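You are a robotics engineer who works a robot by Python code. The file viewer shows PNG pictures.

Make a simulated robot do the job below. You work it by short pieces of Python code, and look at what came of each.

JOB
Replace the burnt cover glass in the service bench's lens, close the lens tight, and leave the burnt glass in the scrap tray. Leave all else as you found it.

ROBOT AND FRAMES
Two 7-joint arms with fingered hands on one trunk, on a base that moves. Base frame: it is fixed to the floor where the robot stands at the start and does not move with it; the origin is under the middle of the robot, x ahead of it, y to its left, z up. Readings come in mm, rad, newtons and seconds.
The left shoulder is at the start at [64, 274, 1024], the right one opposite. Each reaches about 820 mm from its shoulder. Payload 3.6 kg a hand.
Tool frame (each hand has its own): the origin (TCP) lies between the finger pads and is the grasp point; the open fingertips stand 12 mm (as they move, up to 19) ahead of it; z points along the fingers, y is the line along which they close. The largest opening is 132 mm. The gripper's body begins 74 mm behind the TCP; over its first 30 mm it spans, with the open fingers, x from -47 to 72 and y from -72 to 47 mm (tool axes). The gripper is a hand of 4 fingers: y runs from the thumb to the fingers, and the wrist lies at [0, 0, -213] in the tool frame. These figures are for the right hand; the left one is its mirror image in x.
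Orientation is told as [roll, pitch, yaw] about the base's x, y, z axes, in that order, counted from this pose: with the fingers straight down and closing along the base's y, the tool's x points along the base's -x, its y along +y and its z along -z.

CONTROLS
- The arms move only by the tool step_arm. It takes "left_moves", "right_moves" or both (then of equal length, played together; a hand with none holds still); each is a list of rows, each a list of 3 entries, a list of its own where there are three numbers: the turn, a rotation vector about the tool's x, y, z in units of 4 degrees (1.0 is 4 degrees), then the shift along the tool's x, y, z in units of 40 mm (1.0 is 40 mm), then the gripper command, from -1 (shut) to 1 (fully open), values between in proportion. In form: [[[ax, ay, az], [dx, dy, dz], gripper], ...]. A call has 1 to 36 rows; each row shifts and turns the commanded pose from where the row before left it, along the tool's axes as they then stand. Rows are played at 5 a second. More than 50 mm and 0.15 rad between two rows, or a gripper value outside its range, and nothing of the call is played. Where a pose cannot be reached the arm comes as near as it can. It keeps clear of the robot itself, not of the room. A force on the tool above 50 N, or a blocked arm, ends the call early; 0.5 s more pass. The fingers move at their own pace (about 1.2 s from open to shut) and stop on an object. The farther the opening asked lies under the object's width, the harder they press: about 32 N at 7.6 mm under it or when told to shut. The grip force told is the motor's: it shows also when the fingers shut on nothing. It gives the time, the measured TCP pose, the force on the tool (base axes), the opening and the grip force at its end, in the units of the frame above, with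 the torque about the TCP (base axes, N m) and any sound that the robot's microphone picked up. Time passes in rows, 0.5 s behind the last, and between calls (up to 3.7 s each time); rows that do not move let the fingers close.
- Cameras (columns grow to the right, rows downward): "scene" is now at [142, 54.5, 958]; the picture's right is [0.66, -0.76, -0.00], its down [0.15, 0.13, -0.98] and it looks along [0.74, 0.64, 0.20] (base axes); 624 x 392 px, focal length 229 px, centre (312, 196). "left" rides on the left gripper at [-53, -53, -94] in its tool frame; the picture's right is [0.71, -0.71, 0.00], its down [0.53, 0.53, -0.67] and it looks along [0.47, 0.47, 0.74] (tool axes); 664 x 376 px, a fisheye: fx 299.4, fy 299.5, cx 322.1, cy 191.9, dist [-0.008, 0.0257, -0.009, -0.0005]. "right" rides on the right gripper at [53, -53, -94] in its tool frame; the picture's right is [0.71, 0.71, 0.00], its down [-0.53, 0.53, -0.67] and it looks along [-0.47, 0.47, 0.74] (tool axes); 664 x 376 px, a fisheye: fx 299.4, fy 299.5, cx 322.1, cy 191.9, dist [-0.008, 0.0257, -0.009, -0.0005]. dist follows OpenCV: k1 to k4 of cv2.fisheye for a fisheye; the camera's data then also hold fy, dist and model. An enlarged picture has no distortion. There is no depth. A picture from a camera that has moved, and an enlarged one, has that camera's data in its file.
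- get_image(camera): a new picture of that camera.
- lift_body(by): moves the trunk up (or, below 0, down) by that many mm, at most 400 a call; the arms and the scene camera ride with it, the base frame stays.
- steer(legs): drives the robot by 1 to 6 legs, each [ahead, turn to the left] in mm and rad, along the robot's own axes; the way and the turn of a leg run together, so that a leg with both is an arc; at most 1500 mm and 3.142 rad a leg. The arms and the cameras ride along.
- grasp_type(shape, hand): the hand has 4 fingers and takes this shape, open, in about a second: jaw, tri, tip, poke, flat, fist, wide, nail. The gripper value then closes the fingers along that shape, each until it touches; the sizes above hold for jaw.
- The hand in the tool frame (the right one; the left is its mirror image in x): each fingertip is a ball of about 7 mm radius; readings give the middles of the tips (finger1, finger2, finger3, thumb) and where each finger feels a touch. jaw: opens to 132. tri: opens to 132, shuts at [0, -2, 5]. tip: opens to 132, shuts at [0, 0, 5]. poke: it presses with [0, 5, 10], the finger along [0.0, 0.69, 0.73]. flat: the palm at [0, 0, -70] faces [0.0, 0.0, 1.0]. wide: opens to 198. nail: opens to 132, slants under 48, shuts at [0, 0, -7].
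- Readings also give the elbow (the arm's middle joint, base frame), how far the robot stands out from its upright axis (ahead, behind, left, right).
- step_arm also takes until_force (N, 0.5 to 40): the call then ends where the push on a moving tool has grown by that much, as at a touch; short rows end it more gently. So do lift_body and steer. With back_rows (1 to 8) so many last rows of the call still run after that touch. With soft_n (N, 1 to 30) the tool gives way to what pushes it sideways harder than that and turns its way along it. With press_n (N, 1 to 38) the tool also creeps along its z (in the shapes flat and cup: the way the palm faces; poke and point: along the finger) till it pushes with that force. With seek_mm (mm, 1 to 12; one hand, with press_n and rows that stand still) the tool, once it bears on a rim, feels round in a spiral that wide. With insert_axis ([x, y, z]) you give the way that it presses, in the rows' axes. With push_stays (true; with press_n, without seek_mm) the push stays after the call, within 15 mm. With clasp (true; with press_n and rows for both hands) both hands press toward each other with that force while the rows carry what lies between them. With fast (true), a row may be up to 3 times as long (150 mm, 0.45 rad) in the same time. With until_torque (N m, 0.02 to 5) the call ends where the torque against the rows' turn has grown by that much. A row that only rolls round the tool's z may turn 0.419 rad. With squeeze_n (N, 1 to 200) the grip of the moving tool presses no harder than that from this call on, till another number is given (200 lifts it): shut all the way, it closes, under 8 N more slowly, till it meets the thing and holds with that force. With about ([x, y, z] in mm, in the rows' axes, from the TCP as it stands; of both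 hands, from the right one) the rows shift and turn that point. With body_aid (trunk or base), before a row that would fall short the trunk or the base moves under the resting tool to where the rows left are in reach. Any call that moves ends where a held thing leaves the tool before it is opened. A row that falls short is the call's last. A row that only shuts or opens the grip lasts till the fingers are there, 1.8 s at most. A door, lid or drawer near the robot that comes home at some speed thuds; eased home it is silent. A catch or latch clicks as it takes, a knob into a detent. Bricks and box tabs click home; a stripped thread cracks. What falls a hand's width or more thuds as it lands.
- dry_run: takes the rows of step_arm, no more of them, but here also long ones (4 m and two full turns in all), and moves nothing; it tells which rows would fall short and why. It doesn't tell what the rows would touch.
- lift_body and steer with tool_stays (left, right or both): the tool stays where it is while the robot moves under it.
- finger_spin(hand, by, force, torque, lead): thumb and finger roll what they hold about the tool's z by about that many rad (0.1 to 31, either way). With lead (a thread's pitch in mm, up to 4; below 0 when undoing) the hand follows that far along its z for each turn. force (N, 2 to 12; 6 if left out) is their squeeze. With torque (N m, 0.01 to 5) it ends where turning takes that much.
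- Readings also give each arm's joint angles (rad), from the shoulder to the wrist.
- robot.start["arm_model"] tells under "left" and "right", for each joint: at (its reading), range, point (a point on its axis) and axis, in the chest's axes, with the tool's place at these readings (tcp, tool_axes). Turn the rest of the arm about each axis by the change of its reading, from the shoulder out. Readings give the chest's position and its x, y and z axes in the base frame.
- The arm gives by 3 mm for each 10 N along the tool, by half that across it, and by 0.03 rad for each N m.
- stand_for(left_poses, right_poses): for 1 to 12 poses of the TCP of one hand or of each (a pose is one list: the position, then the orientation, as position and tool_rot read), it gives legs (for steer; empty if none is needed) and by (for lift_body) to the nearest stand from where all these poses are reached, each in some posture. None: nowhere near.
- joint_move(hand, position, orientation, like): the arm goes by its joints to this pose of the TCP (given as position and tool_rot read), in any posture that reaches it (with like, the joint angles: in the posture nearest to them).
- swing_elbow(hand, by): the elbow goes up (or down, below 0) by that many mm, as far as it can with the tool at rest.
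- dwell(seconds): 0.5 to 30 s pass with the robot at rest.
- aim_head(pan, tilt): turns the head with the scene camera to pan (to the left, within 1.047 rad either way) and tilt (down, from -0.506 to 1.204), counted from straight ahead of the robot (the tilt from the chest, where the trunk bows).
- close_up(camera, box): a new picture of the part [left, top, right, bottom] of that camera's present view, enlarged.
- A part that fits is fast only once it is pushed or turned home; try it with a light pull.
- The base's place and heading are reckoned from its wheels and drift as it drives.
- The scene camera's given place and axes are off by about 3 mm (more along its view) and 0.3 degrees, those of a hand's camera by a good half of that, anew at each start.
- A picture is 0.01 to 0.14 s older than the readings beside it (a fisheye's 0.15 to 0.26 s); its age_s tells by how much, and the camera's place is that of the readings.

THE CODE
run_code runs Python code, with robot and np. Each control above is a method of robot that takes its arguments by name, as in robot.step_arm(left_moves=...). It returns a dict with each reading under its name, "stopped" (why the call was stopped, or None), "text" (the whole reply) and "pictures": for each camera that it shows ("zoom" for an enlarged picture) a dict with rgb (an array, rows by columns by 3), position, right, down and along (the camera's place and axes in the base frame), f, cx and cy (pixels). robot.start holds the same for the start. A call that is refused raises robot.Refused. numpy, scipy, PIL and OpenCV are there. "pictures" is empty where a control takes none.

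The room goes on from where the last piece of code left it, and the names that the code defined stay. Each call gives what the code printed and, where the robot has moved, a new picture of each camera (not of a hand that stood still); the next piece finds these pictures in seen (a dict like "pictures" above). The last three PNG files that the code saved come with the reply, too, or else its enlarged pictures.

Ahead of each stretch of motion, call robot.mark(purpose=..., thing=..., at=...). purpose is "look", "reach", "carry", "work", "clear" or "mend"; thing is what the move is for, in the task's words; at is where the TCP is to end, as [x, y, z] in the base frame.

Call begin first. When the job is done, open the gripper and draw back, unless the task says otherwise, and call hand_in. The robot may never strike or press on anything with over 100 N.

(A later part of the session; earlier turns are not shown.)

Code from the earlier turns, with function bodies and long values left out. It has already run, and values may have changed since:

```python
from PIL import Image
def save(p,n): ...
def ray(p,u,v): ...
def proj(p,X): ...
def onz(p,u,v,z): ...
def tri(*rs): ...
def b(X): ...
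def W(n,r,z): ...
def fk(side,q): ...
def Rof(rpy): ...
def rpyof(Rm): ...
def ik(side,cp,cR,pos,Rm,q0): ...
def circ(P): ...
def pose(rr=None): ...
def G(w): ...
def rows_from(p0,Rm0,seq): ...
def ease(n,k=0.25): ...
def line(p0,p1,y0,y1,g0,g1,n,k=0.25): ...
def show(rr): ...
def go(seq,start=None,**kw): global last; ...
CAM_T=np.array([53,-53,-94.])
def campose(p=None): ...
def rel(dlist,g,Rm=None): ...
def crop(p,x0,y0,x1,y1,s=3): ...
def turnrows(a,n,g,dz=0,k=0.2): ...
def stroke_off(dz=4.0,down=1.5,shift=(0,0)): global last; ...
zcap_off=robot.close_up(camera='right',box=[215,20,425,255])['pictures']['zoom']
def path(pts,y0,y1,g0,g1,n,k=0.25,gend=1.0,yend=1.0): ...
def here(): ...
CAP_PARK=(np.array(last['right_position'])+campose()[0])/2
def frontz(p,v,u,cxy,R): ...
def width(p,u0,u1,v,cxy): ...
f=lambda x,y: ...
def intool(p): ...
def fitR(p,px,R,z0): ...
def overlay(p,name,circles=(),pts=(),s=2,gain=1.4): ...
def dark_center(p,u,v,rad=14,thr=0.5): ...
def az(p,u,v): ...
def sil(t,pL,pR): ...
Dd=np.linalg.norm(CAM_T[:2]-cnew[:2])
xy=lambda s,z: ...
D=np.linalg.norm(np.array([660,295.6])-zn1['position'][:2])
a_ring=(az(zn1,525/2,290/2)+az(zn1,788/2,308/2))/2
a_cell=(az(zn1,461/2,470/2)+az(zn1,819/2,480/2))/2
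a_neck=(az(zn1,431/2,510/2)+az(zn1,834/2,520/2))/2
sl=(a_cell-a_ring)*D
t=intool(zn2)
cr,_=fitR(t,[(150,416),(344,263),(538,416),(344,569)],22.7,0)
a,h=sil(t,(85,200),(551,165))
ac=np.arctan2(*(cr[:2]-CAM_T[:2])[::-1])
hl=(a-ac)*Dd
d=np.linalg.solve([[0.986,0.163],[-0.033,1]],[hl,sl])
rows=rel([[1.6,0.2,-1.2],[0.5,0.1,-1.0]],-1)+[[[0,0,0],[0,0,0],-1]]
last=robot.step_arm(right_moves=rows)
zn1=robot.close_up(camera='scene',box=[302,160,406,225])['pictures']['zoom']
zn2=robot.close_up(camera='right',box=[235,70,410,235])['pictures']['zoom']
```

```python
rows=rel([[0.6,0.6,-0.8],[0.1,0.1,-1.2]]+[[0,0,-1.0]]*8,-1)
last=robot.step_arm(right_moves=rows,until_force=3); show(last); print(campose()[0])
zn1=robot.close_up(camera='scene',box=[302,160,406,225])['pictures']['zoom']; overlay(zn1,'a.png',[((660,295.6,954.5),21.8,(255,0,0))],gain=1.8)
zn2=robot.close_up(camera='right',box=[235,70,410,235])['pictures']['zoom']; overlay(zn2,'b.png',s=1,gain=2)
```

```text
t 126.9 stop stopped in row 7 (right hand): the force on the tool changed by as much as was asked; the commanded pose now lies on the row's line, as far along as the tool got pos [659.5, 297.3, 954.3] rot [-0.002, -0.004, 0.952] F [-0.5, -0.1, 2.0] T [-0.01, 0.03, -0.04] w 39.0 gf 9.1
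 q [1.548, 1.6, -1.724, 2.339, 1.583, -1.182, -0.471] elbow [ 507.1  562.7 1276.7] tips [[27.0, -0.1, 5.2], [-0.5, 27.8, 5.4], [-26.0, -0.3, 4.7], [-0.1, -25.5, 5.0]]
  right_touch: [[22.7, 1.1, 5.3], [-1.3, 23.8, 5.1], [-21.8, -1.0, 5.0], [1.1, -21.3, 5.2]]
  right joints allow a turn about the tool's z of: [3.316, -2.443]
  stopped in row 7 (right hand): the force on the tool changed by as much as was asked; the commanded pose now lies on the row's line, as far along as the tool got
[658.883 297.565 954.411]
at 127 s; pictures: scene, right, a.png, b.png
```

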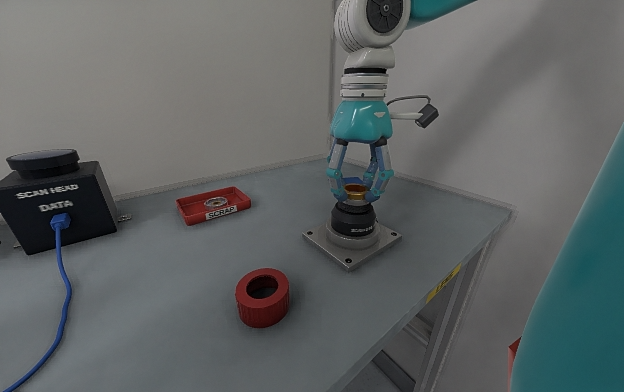

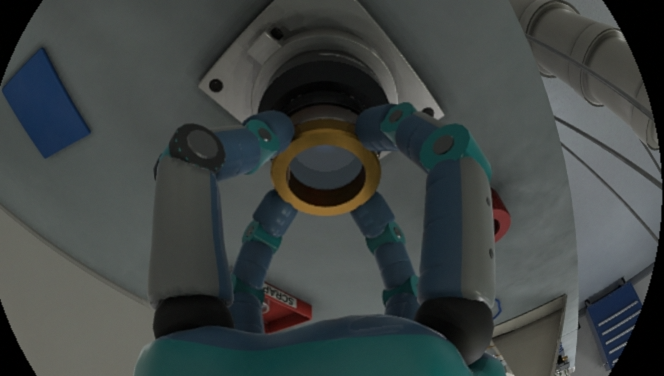

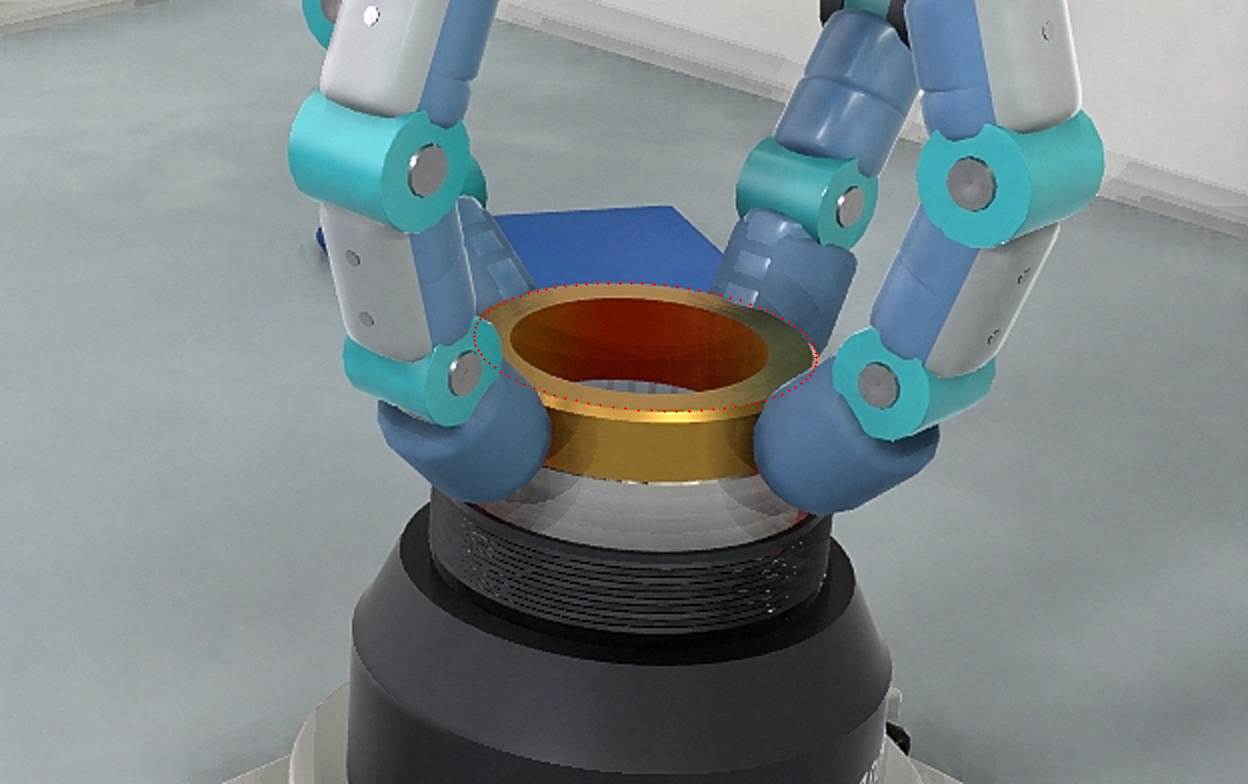

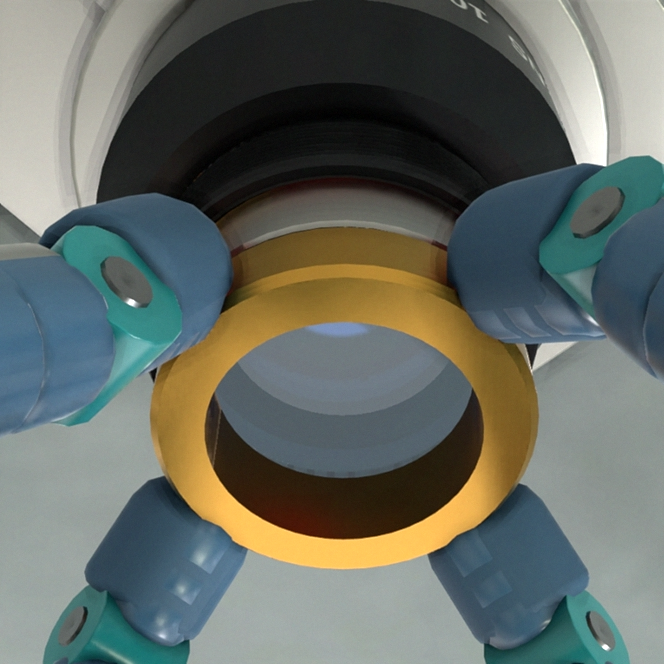

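```python
st=here(); P0=st[0]
robot.mark(purpose='clear',thing='brass ring',at=[float(P0[0]),float(P0[1]),980])
last=robot.step_arm(right_moves=[[[0,0,0],[0,0,0],G(58)]])
T_=CAP_PARK*[1,1,0]; xy=lambda s,z:(P0*(1-s)+s*T_)*[1,1,0]+[0,0,z]
robot.mark(purpose='reach',thing='lens cap',at=[float(T_[0]),float(T_[1]),882])
seq=path([P0,xy(0,972),xy(0.12,988),xy(0.5,985),xy(0.88,950),xy(1,917)],0.95,3.2,G(58),G(82),22,0.25)
ss=np.r_[0,0,ease(20,0.15)]
seq=[(p_,Rof([0,0,0.952+(3.2-0.952)*s]),G(58)+(G(82)-G(58))*min(1,s*1.5)) for (p_,_,_),s in zip(seq,ss)]
print(max(np.linalg.norm(x[0]) for x in rows_from(*st,seq))*np.radians(4))
go(seq,start=st); print(campose()[0])
```

```text
0.12558659217877127
t 133.1 stop None pos [498.9, 385.3, 915.2] rot [-0.003, 0.003, -3.089] F [0.5, 0.1, 0.0] T [-0.01, 0.0, -0.01] w 81.1 gf 0.0
 q [1.567, 0.937, -1.676, 2.293, 1.443, -1.197, -2.056] elbow [ 647.1  412.1 1239.4] tips [[46.6, 0.1, 4.7], [-0.1, 47.0, 5.3], [-47.0, 0.2, 5.1], [-0.5, -47.7, 4.8]]
  right joints allow a turn about the tool's z of: [5.061, -0.873]
[498.816 386.122 915.285]
at 133 s; pictures: scene, right
```

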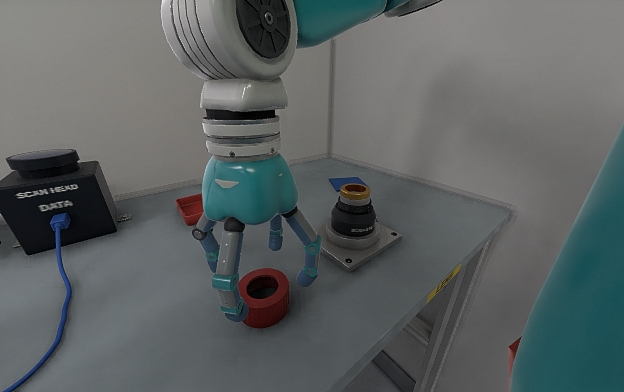

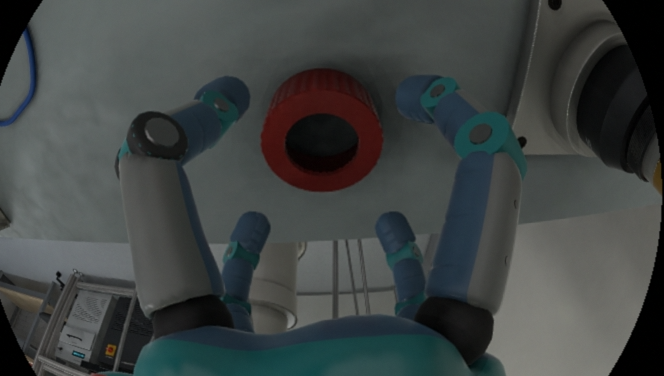

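```python
zr13=robot.close_up(camera='right',box=[215,20,425,255])['pictures']['zoom']; overlay(zr13,'b.png',s=1)
zn1=robot.close_up(camera='scene',box=[302,160,406,225])['pictures']['zoom']
overlay(zn1,'a.png',[((660,295.6,954.5),21.8,(255,0,0))],gain=1.8); print(campose()[0])
```

```text
[498.816 386.122 915.285]
at 133 s; pictures: b.png, a.png
```

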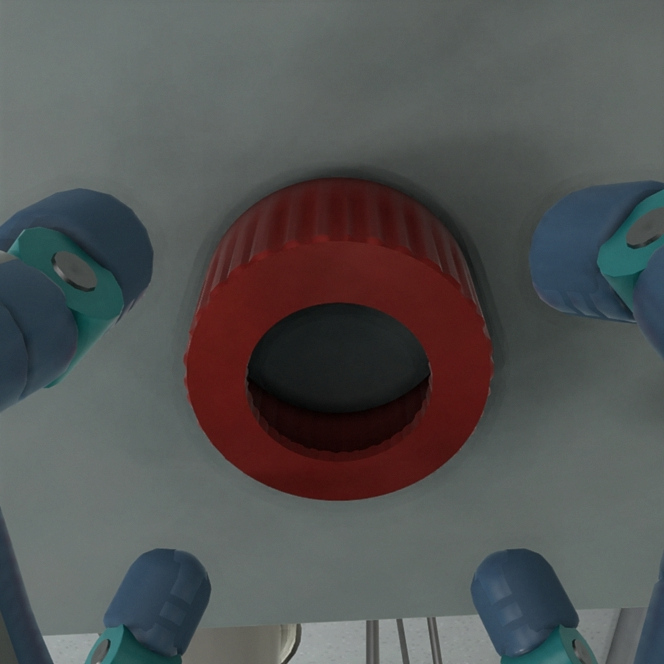

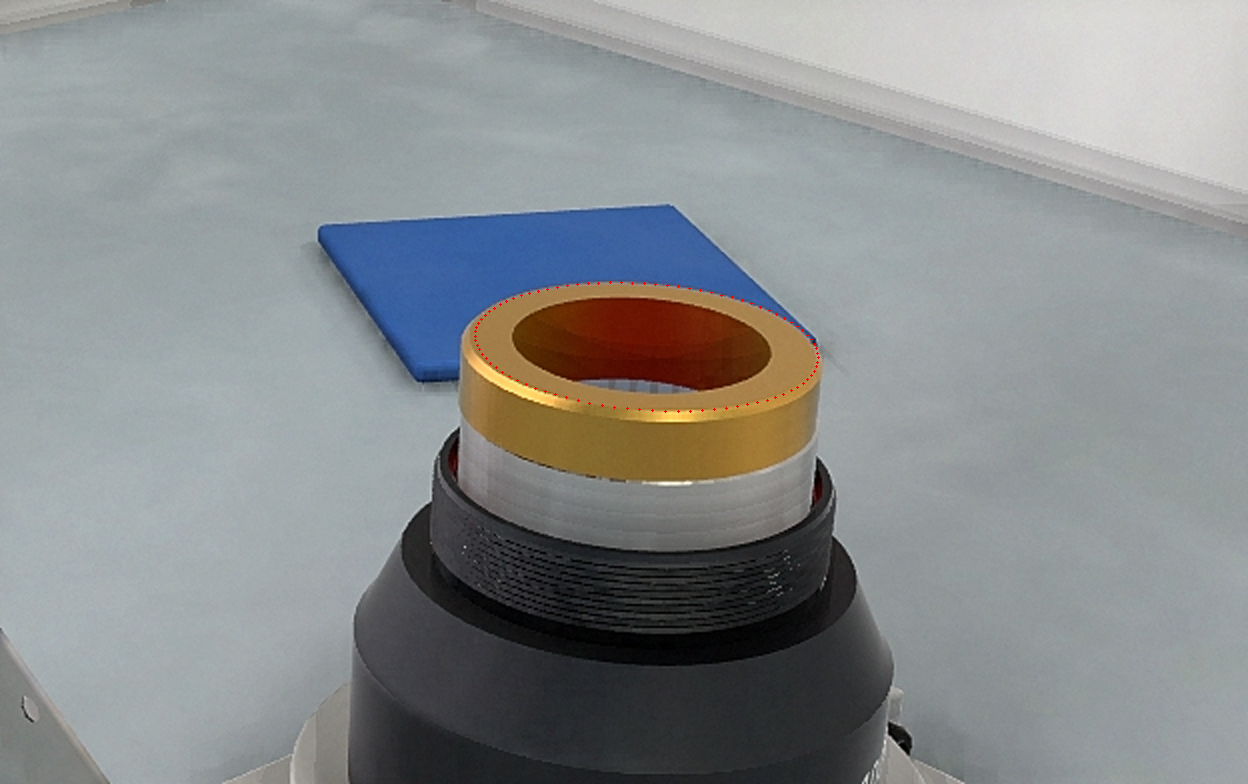

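```python
c13,_=fitR(intool(zr13),[(246,382),(339,303),(432,382),(339,461)],17.7,20); Rw2=Rof([0,0,3.195]); d=Rw2@(c13-np.array([-1.35,1.4,-9.8])); print(c13,_,d)
s=np.diff(np.r_[0,ease(5,0.4)]); sl=[0.4,0.4,0.2,0,0]
rows=rel([[d[0]*a,d[1]*a,d[2]*x] for a,x in zip(sl,s)],G(72))+[[[0,0,0],[0,0,0],-1]]
last=robot.step_arm(right_moves=rows,squeeze_n=20); show(last); print(campose()[0])
zc1=robot.close_up(camera='right',box=[215,20,425,255])['pictures']['zoom']; overlay(zc1,'b.png',s=1)
```

```text
[-2.28   2.04  24.262] 0.02 [ -0.895  -0.688 -34.062]
t 135.9 stop None pos [498.6, 384.6, 880.0] rot [0.003, 0.004, -3.089] F [0.0, -0.2, 0.6] T [0.02, 0.02, -0.02] w 54.4 gf 20.7
 q [1.499, 0.895, -1.719, 2.258, 1.346, -1.171, -2.035] elbow [ 651.6  409.9 1216.7] tips [[32.5, 0.2, 4.4], [-0.2, 32.7, 3.6], [-33.6, -0.5, 4.6], [0.0, -31.4, 4.5]]
  right_touch: [[29.0, -0.3, 3.6], [-0.1, 29.6, 3.8], [-29.3, -0.4, 5.2], [-0.4, -29.2, 4.6]]
  right joints allow a turn about the tool's z of: [5.236, -1.047]
[498.539 384.681 879.303]
at 136 s; pictures: scene, right, b.png
```

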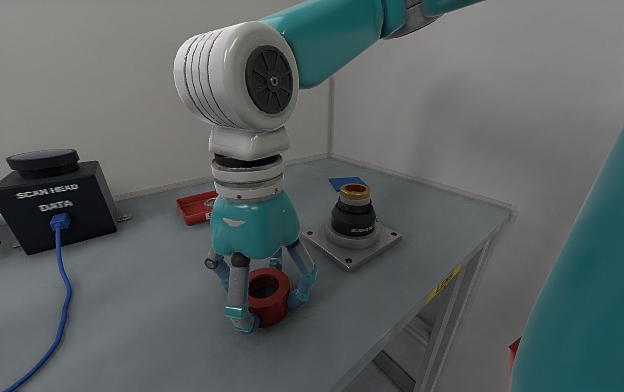

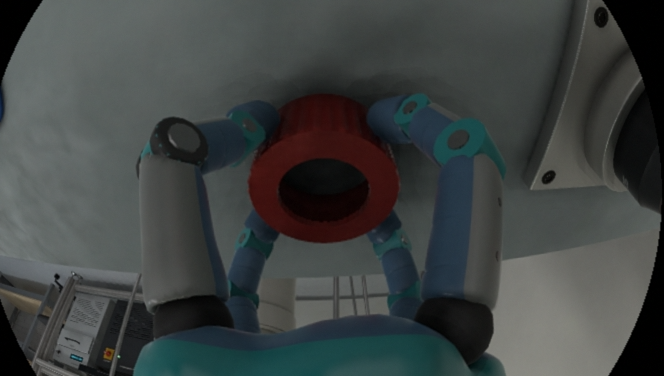

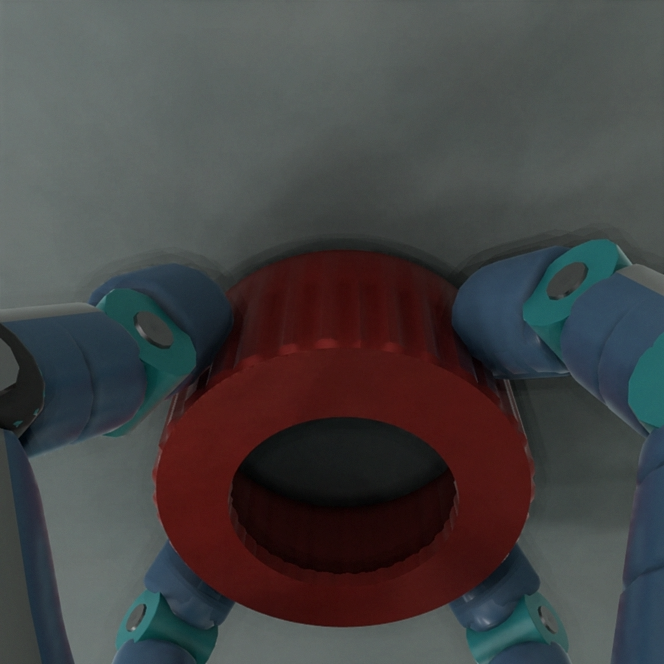

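```python
st=here(); P0=st[0]; y0=rpyof(st[1])[2]%(2*np.pi); C=np.array([660.0,296.8,0]); xy=lambda s,z:(P0*(1-s)+s*C)*[1,1,0]+[0,0,z]
robot.mark(purpose='carry',thing='lens cap',at=[660.0,296.8,950])
seq=path([P0,xy(0,905),xy(0.15,970),xy(0.55,1005),xy(0.93,1000),xy(1,990),xy(1,980)],y0,y0,-1,-1,15,0.3)
seq+=[seq[-1]]
go(seq,start=st); print(campose()[0])
```

```text
t 139.4 stop None pos [658.8, 295.4, 981.4] rot [0.003, 0.004, -3.089] F [0.5, -1.1, -0.4] T [0.01, 0.0, 0.03] w 54.4 gf 20.2
 q [1.534, 1.641, -1.611, 2.356, 1.655, -1.26, -2.738] elbow [ 497.6  566.9 1282.5] tips [[32.5, 0.2, 4.4], [-0.2, 32.7, 3.6], [-33.6, -0.5, 4.6], [0.0, -31.4, 4.5]]
  right_touch: [[28.3, -0.8, 4.3], [-0.3, 29.9, 4.5], [-29.5, 0.3, 5.0], [0.2, -29.1, 5.7]]
  right joints allow a turn about the tool's z of: [5.76, -0.175]
[659.633 296.079 983.015]
at 139 s; pictures: scene, right
```

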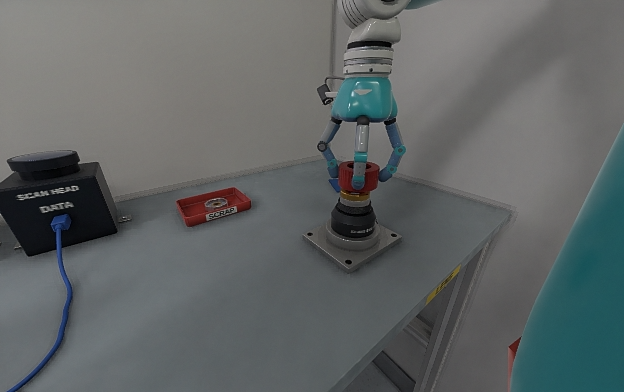

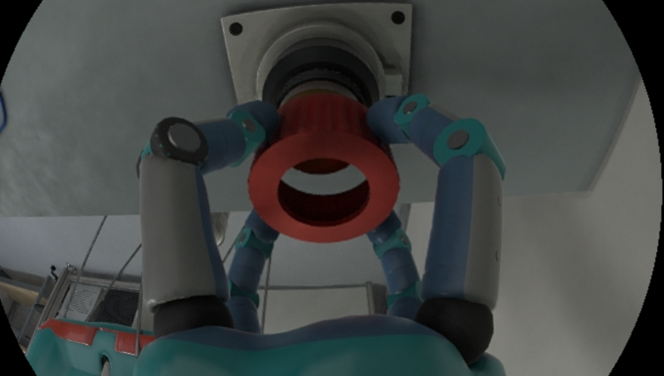

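```python
zn1=robot.close_up(camera='scene',box=[302,160,406,225])['pictures']['zoom']; overlay(zn1,'a.png',gain=1.8)
zn2=robot.close_up(camera='right',box=[215,20,425,255])['pictures']['zoom']; overlay(zn2,'b.png',s=1,gain=2); print(campose()[0])
```

```text
[659.633 296.079 983.015]
at 139 s; pictures: a.png, b.png
```

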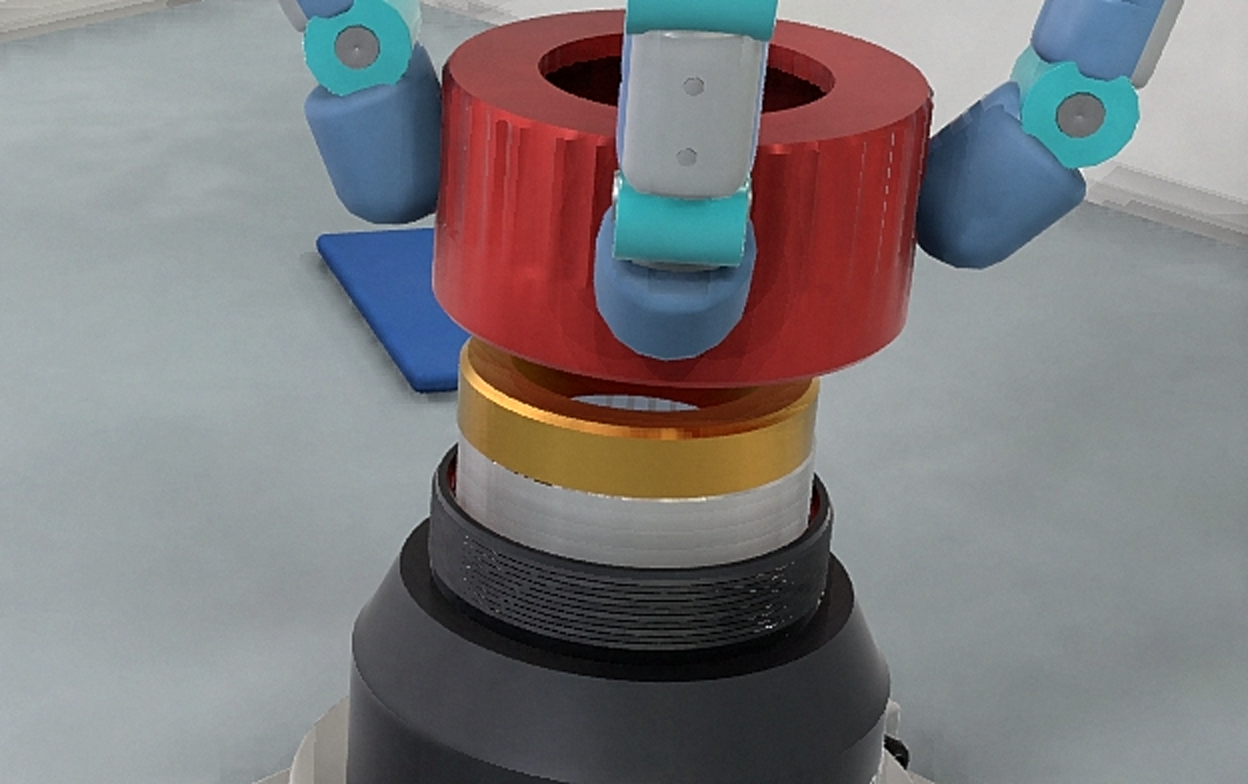

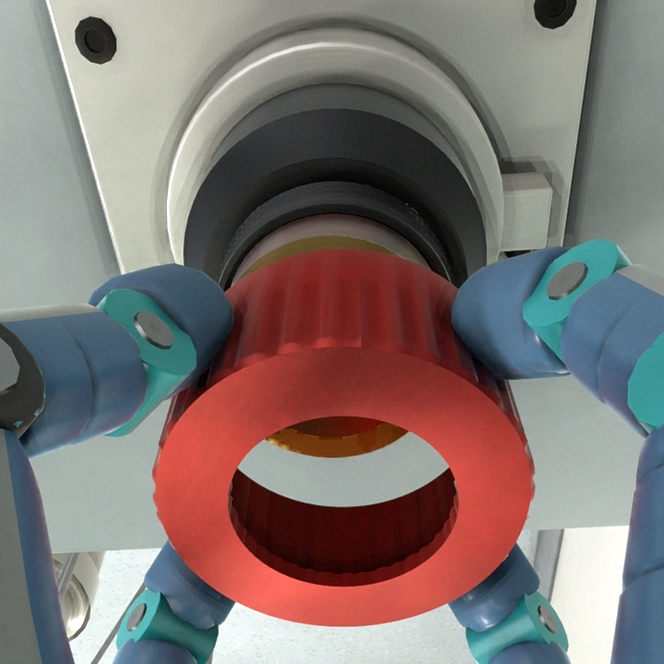

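```python
D=np.linalg.norm(np.array([660,295.6])-zn1['position'][:2])
a_capb=(az(zn1,433/2,275/2)+az(zn1,910/2,305/2))/2; a_capt=(az(zn1,443/2,85/2)+az(zn1,932/2,110/2))/2
a_neck=(az(zn1,430/2,525/2)+az(zn1,832/2,535/2))/2
print('neck left of cap bottom/top',(a_neck-a_capb)*D,(a_neck-a_capt)*D, 'cap D',D*(az(zn1,433/2,275/2)-az(zn1,910/2,305/2)))
t=intool(zn2)
cc,_=fitR(t,[(229,502),(344,416),(459,502),(344,586)],17.7,-10); print(cc,_)
a,h=sil(t,(184,255),(487,245)); ac=np.arctan2(*(cc[:2]-CAM_T[:2])[::-1]); hl=(a-ac)*Dd; print(Dd*np.sin(h),'lens left of cap by',hl)
t0=intool(zcap_off)
cc0,_=fitR(t0,[(222,508),(338,421),(455,508),(338,593)],17.7,-10)
# lens axis in the tool frame from the barrel's widest edge
for nm,tt,px in [('now',t,[(184,255),(487,245),(336,108),(230,150),(440,150)]),('before',t0,[(338,160),(178,260),(500,252),(230,198),(450,198)])]:
    print(nm,fitR(tt,px,35.0,60 if nm=='now' else 35))
print(cc0)
left=np.array([np.cos(y0+np.pi/4+np.pi/2),np.sin(y0+np.pi/4+np.pi/2)]); print(left)
print(np.linalg.solve([left,[-0.033,1]],[hl,(a_neck-a_capb)*D]))
```

```text
neck left of cap bottom/top 2.409591287671184 2.27641994280851 cap D 59.87606800820372
[ -1.136   1.971 -10.691] 0.02
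34.20757055703936 lens left of cap by 1.0961660775858295
now (array([-1.004, -0.336, 68.465]), np.float64(0.1))
before (array([-0.615,  0.804, 37.664]), np.float64(0.19))
[ -1.369   1.017 -12.648]
[ 0.745 -0.667]
[3.741 2.533]
at 139 s; pictures: none, as the robot has not moved
```

```python
rows=rel([[0.1,1.6,-3],[0,0.4,-5],[0,0,-5],[0,0,-5],[0,0,-4],[0,0,-3]],-1)
last=robot.step_arm(right_moves=rows,until_force=2.5); show(last); print(campose()[0])
```

```text
t 141.0 stop None pos [660.1, 298.3, 957.2] rot [0.003, 0.004, -3.089] F [-0.6, -0.1, -0.5] T [0.0, -0.01, 0.02] w 54.4 gf 20.6
 q [1.475, 1.602, -1.635, 2.34, 1.581, -1.211, -2.716] elbow [ 506.   564.9 1270.4] tips [[32.5, 0.2, 4.4], [-0.2, 32.7, 3.6], [-33.6, -0.5, 4.6], [0.0, -31.4, 4.5]]
  right_touch: [[29.3, 0.0, 4.7], [-0.7, 30.0, 4.7], [-29.1, 0.1, 4.8], [0.7, -28.5, 4.5]]
  right joints allow a turn about the tool's z of: [5.585, -0.175]
[659.865 299.545 956.857]
at 141 s; pictures: scene, right
```

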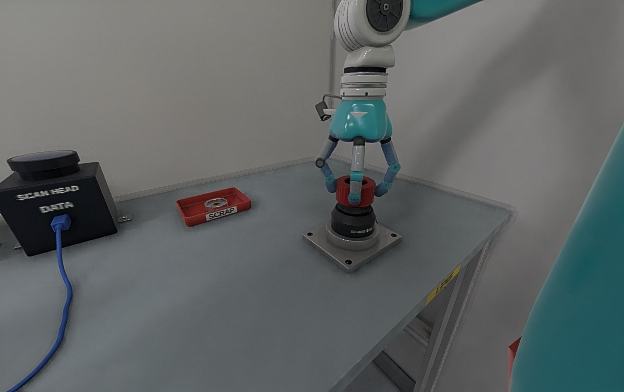

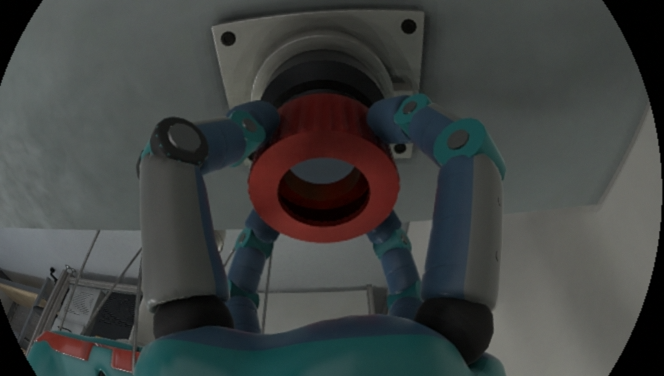

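```python
zn1=robot.close_up(camera='scene',box=[302,160,406,225])['pictures']['zoom']; overlay(zn1,'a.png',gain=1.8)
zn2=robot.close_up(camera='right',box=[215,20,425,255])['pictures']['zoom']
Image.fromarray(np.clip(np.hstack([zcap_off['rgb'],zn2['rgb']])*2.0,0,255).astype(np.uint8)).save('b.png'); print(campose()[0])
```

```text
[659.865 299.545 956.857]
at 141 s; pictures: a.png, b.png
```

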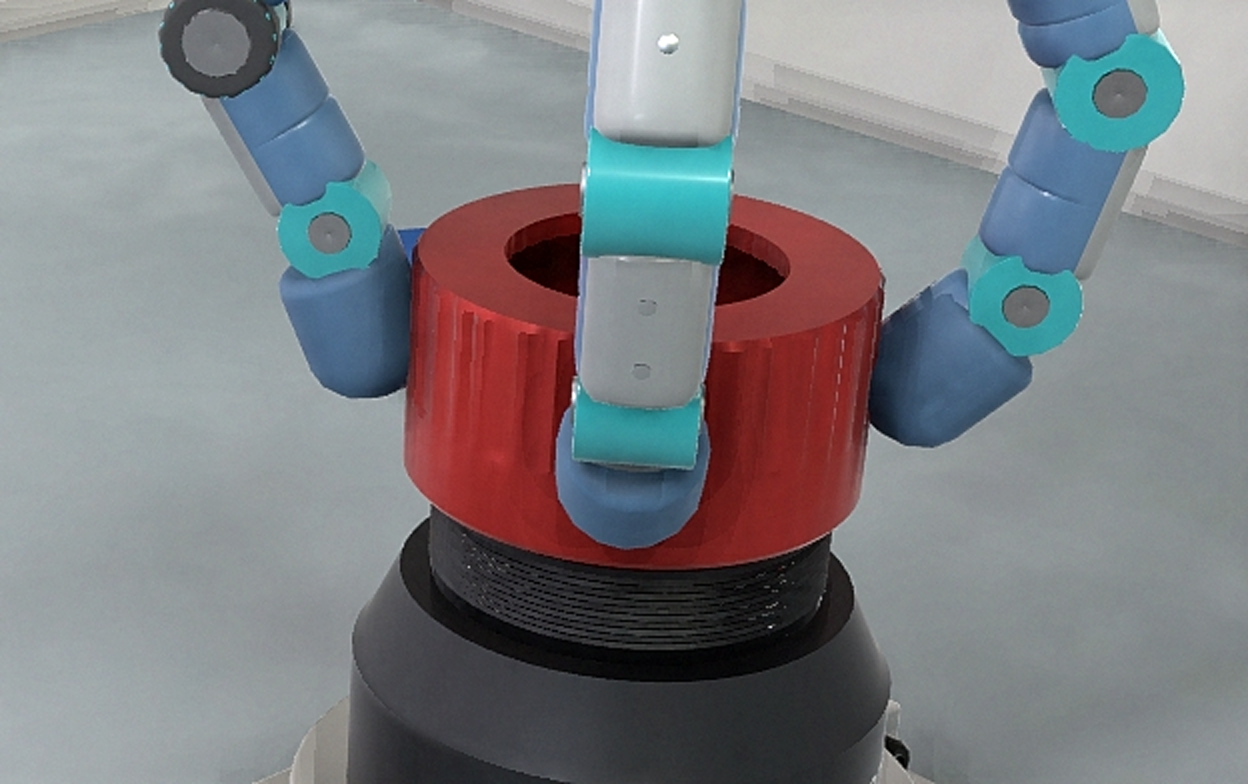

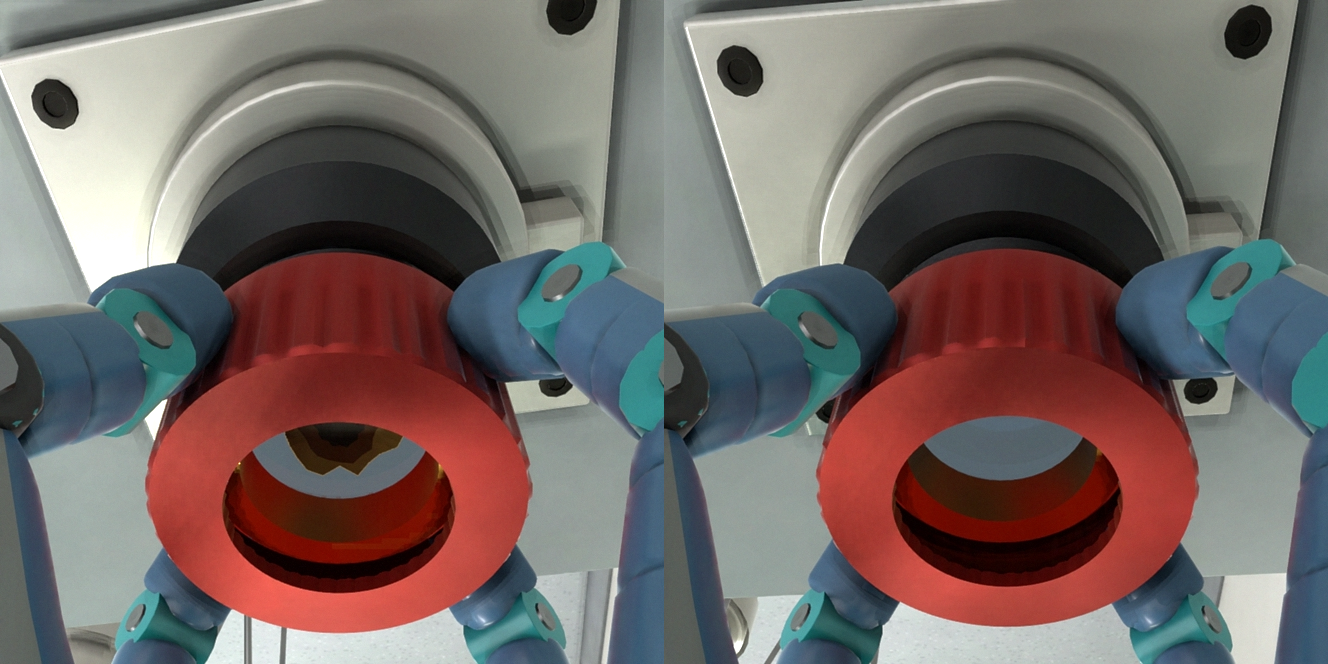

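```python
a_capb=(az(zn1,405/2,445/2)+az(zn1,863/2,480/2))/2
sl=(a_neck-a_capb)*D; print('neck left of cap',sl)
t=intool(zn2); a,h=sil(t,(179,265),(500,254)); ac=np.arctan2(*(cc[:2]-CAM_T[:2])[::-1]); hl=(a-ac)*Dd
a0,h0=sil(t0,(178,262),(500,254)); ac0=np.arctan2(*(cc0[:2]-CAM_T[:2])[::-1]); print(hl,(a0-ac0)*Dd)
d=np.linalg.solve([-left,[-0.033,1]],[hl,sl]); print(d)
d=np.clip(d*0.7,-0.7,0.7)
rows=rel([[d[0],d[1],-1.5],[0,0,-1.5]]+[[0,0,-1.2]]*8,-1)
last=robot.step_arm(right_moves=rows,until_force=4); show(last); print(campose()[0])
zn1=robot.close_up(camera='scene',box=[302,160,406,225])['pictures']['zoom']; overlay(zn1,'a.png',[((660,295.6,957.7),28.8,(0,255,0))],gain=1.8)
```

```text
neck left of cap -0.4102163832341948
0.2659119829630793 -0.3802433128501166
[-0.747 -0.435]
t 143.2 stop stopped in row 9 (right hand): the force on the tool changed by as much as was asked; the commanded pose now lies on the row's line, as far along as the tool got pos [659.1, 297.2, 949.8] rot [0.003, 0.004, -3.088] F [-0.1, -1.4, 2.3] T [-0.06, 0.03, 0.0] w 54.4 gf 20.4
 q [1.524, 1.595, -1.709, 2.34, 1.569, -1.18, -2.707] elbow [ 510.7  562.1 1273.7] tips [[32.5, 0.2, 4.4], [-0.2, 32.7, 3.6], [-32.8, 0.5, 4.2], [0.0, -31.4, 4.5]]
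  right_touch: [[29.8, 0.3, 4.0], [-0.2, 30.0, 3.9], [-29.2, 0.6, 3.8], [0.6, -28.5, 5.0]]
  right joints allow a turn about the tool's z of: [5.585, -0.175]
  stopped in row 9 (right hand): the force on the tool changed by as much as was asked; the commanded pose now lies on the row's line, as far along as the tool got
[659.046 297.618 949.178]
at 143 s; pictures: scene, right, a.png
```

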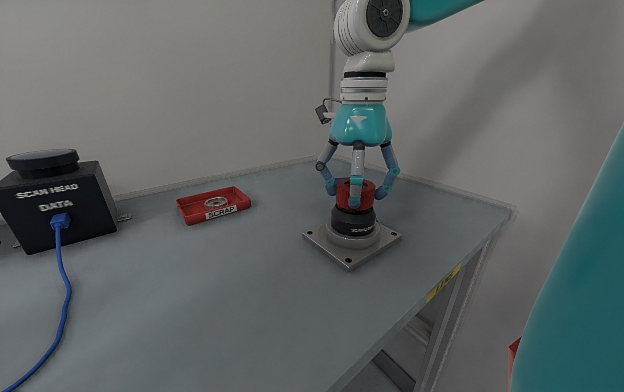

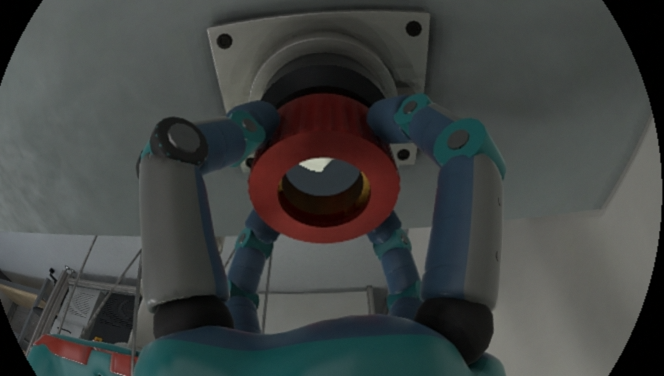

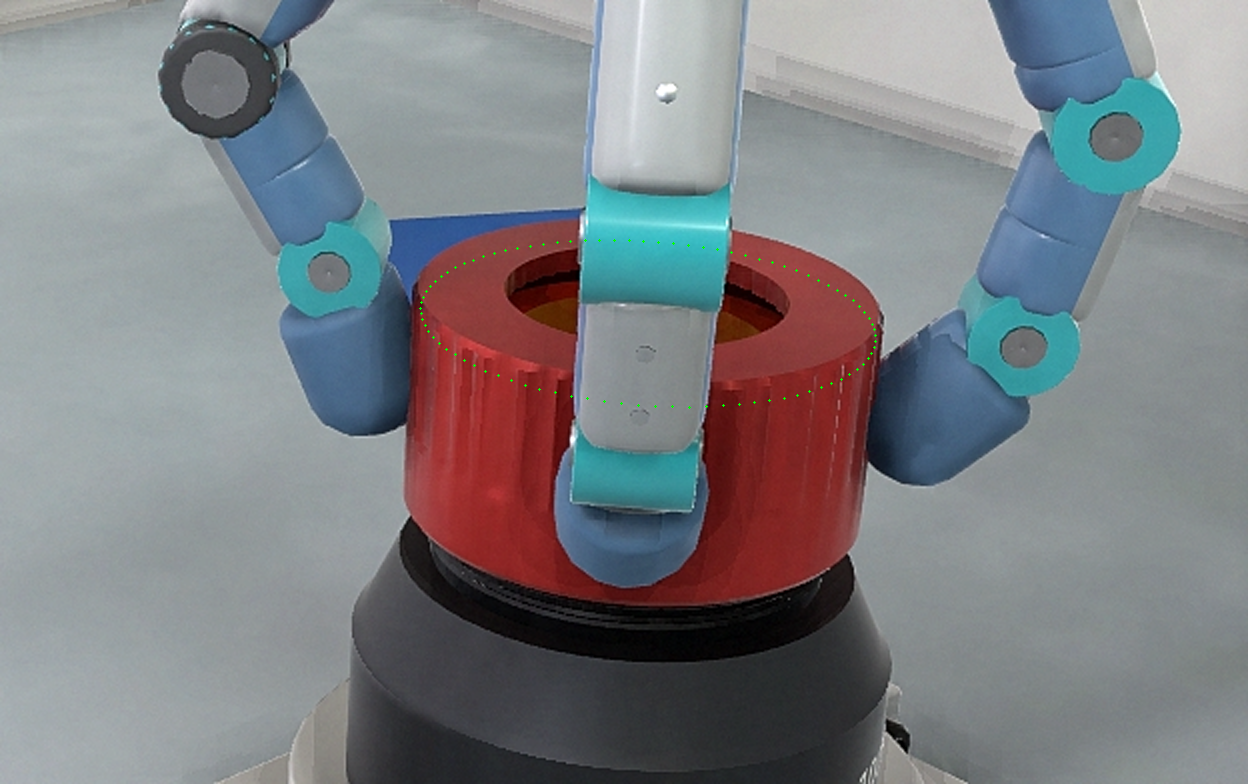

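```python
robot.mark(purpose='work',thing='lens cap',at=[659.3,297.0,948.5])
def capview(name='a.png'):
    z=robot.close_up(camera='scene',box=[302,160,406,225])['pictures']['zoom']; overlay(z,name,[((660,295.6,957.7),28.8,(0,255,0))],gain=1.8); return z
rows=turnrows(-5.5,24,-1,k=0.25)+[[[0,0,0],[0,0,0],-1]]*2
last=robot.step_arm(right_moves=rows,about=[0.1,0.6,0],press_n=4,until_torque=0.5); show(last); print(campose()[0])
zt_1=capview()
```

```text
t 148.9 stop None pos [658.0, 296.6, 948.6] rot [-0.001, -0.001, -2.309] F [2.7, -0.4, 3.1] T [0.03, -0.01, 0.06] w 54.3 gf 20.1
 q [1.314, 1.595, -1.466, 2.34, 1.56, -1.25, 2.796] elbow [ 503.7  567.9 1257.7] tips [[32.5, 0.2, 4.4], [-0.2, 32.7, 3.6], [-32.8, 0.5, 4.2], [0.0, -31.4, 4.5]]
  right_mean force: [2.63, -0.72, 2.98]
  right_touch: [[30.6, -0.2, 3.0], [0.7, 29.8, 3.2], [-29.1, -0.4, 3.6], [0.2, -29.0, 5.3]]
  right joints allow a turn about the tool's z of: [0.175, -5.76]
[658.737 297.668 947.382]
at 149 s; pictures: scene, right, a.png
```

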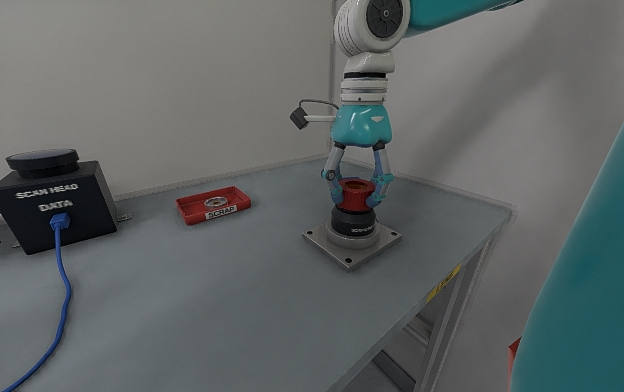

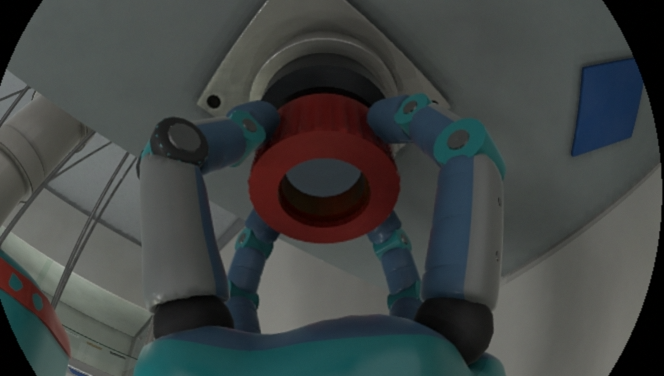

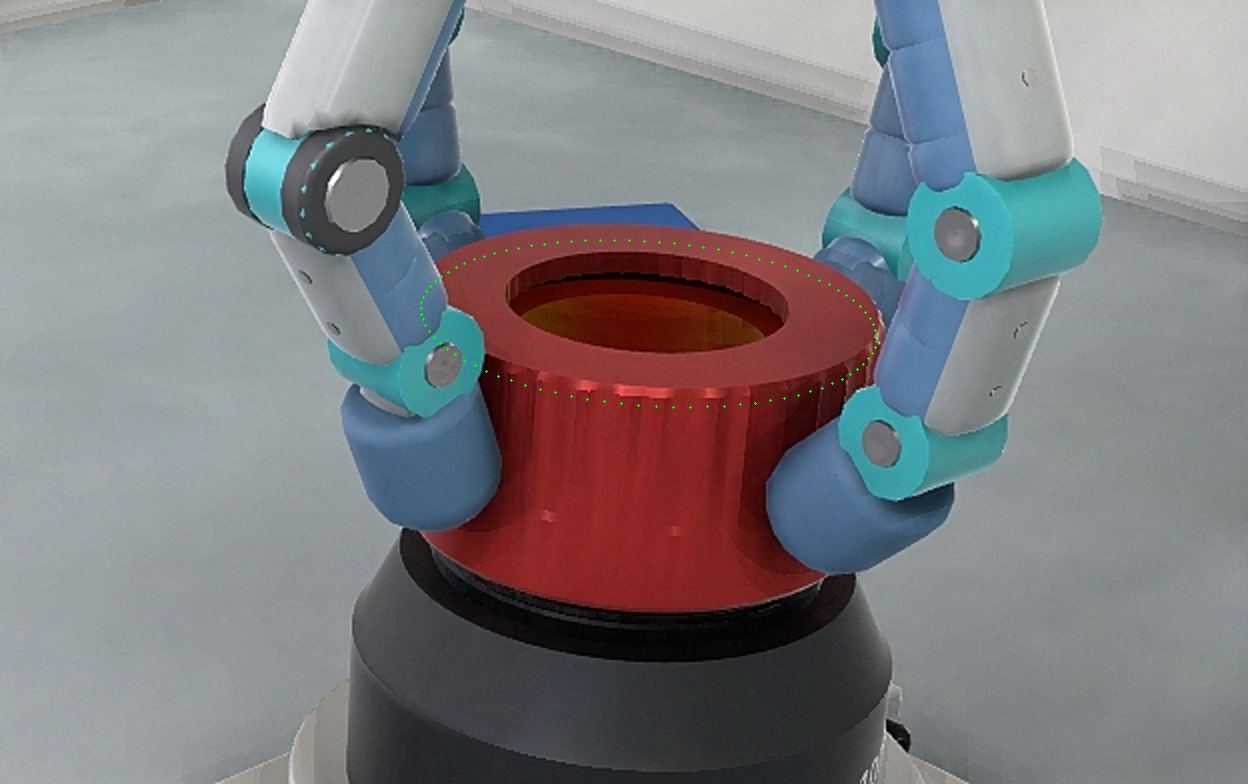

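```python
def stroke_on(tq,shift=(0,0),up=1.0,a=5.5):
    global last
    rows=[[[0,0,0],[0,0,0],G(76)]]+turnrows(a,17,G(76),dz=up)+[[[0,0,0],[0,0,0],-1]]
    rows[0][1]=rel([[shift[0],shift[1],0]],0)[0][1]
    last=robot.step_arm(right_moves=rows,about=[0,0.3,0],squeeze_n=32); show(last)
    rows=turnrows(-a,24,-1,k=0.2)+[[[0,0,0],[0,0,0],-1]]*2
    last=robot.step_arm(right_moves=rows,about=[0,0.2,0],press_n=3,until_torque=tq); show(last); print(campose()[0])
robot.mark(purpose='work',thing='lens cap',at=[659.3,297.0,947.5])
stroke_on(0.6,(0.4,0))
zt_2=capview()
```

```text
t 155.4 stop None pos [657.9, 297.1, 948.2] rot [0.0, 0.004, -3.085] F [0.6, 0.1, -0.7] T [0.02, -0.01, 0.04] w 53.0 gf 32.2
 q [1.304, 1.592, -1.461, 2.34, 1.552, -1.248, -2.709] elbow [ 505.8  563.7 1255.5] tips [[32.5, 0.2, 4.4], [0.3, 33.4, 4.8], [-32.5, -0.2, 4.6], [0.0, -31.4, 4.5]]
  right_touch: [[30.4, -0.4, 3.9], [-0.2, 30.3, 5.2], [-28.2, 0.0, 4.7], [-0.3, -29.3, 4.8]]
  right joints allow a turn about the tool's z of: [5.585, -0.175]
t 160.8 stop None pos [658.8, 297.2, 946.5] rot [0.004, -0.002, -2.305] F [-0.3, -2.0, 2.3] T [0.04, 0.0, 0.02] w 53.3 gf 32.2
 q [1.117, 1.573, -1.244, 2.334, 1.541, -1.318, 2.793] elbow [ 507.8  571.9 1234.2] tips [[32.5, 0.2, 4.4], [0.3, 33.4, 4.8], [-32.1, -0.1, 3.9], [-0.1, -31.5, 3.7]]
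  right_mean force: [-0.52, -1.03, 2.38]
  right_touch: [[29.4, 0.0, 4.2], [-0.9, 29.4, 4.8], [-29.1, -0.5, 3.7], [0.1, -28.8, 3.1]]
  right joints allow a turn about the tool's z of: [0.175, -5.76]
[657.336 297.403 945.806]
at 161 s; pictures: scene, a.png
```

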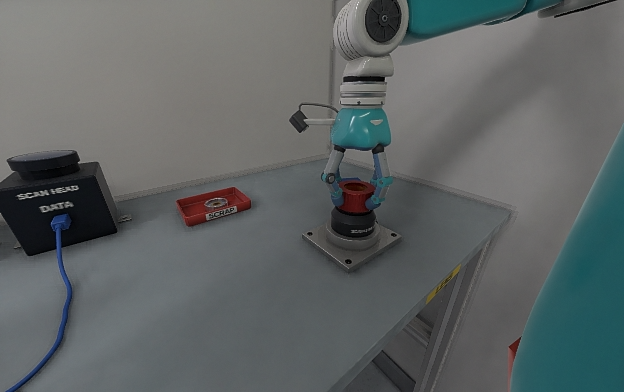

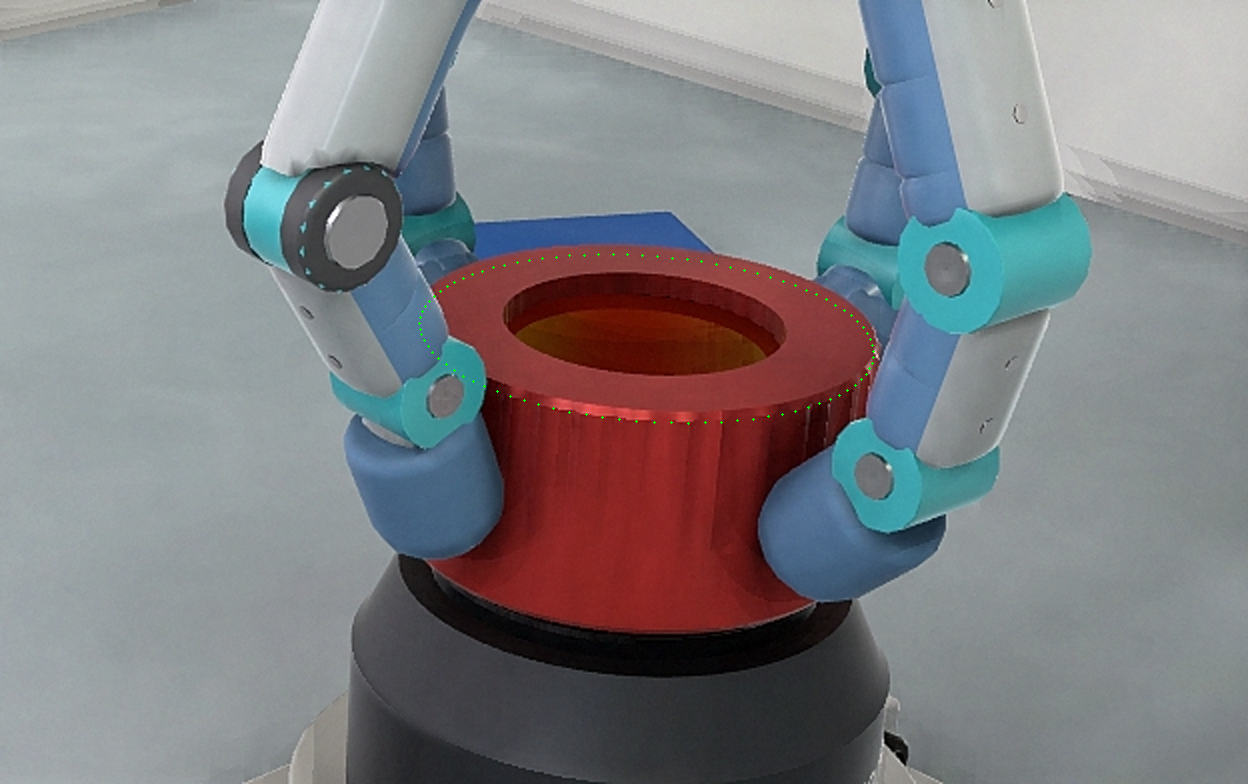

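```python
robot.mark(purpose='work',thing='lens cap',at=[659.0,297.0,946.5])
stroke_on(0.6,(0.0,-0.2),up=1.5)
zt_3=capview()
```

```text
t 167.3 stop None pos [657.6, 297.8, 946.5] rot [0.001, 0.002, -3.087] F [-0.3, 1.7, 0.3] T [-0.05, -0.03, 0.03] w 51.9 gf 32.1
 q [1.147, 1.581, -1.269, 2.339, 1.55, -1.311, -2.709] elbow [ 504.2  573.1 1235.7] tips [[33.4, 0.4, 4.6], [0.3, 33.4, 4.8], [-32.1, 0.2, 5.7], [0.4, -31.2, 4.8]]
  right_touch: [[30.5, 0.1, 5.0], [0.1, 29.9, 4.9], [-29.2, 0.0, 4.6], [0.2, -27.8, 4.9]]
  right joints allow a turn about the tool's z of: [5.585, -0.175]
t 172.7 stop None pos [657.1, 297.0, 944.5] rot [0.001, 0.001, -2.304] F [0.7, -2.3, 2.3] T [0.0, 0.02, -0.01] w 52.0 gf 31.8
 q [0.988, 1.555, -1.08, 2.334, 1.536, -1.374, 2.789] elbow [ 505.9  573.9 1215.4] tips [[33.4, 0.4, 4.6], [0.3, 33.4, 4.8], [-32.2, -0.1, 3.8], [0.4, -31.2, 4.8]]
  right_mean force: [0.16, -1.22, 3.14]
  right_touch: [[30.1, 0.3, 5.6], [-0.3, 29.9, 5.6], [-28.7, -0.1, 4.2], [0.0, -27.7, 4.9]]
  right joints allow a turn about the tool's z of: [0.175, -5.76]
[658.24  298.668 943.208]
at 173 s; pictures: scene, a.png
```

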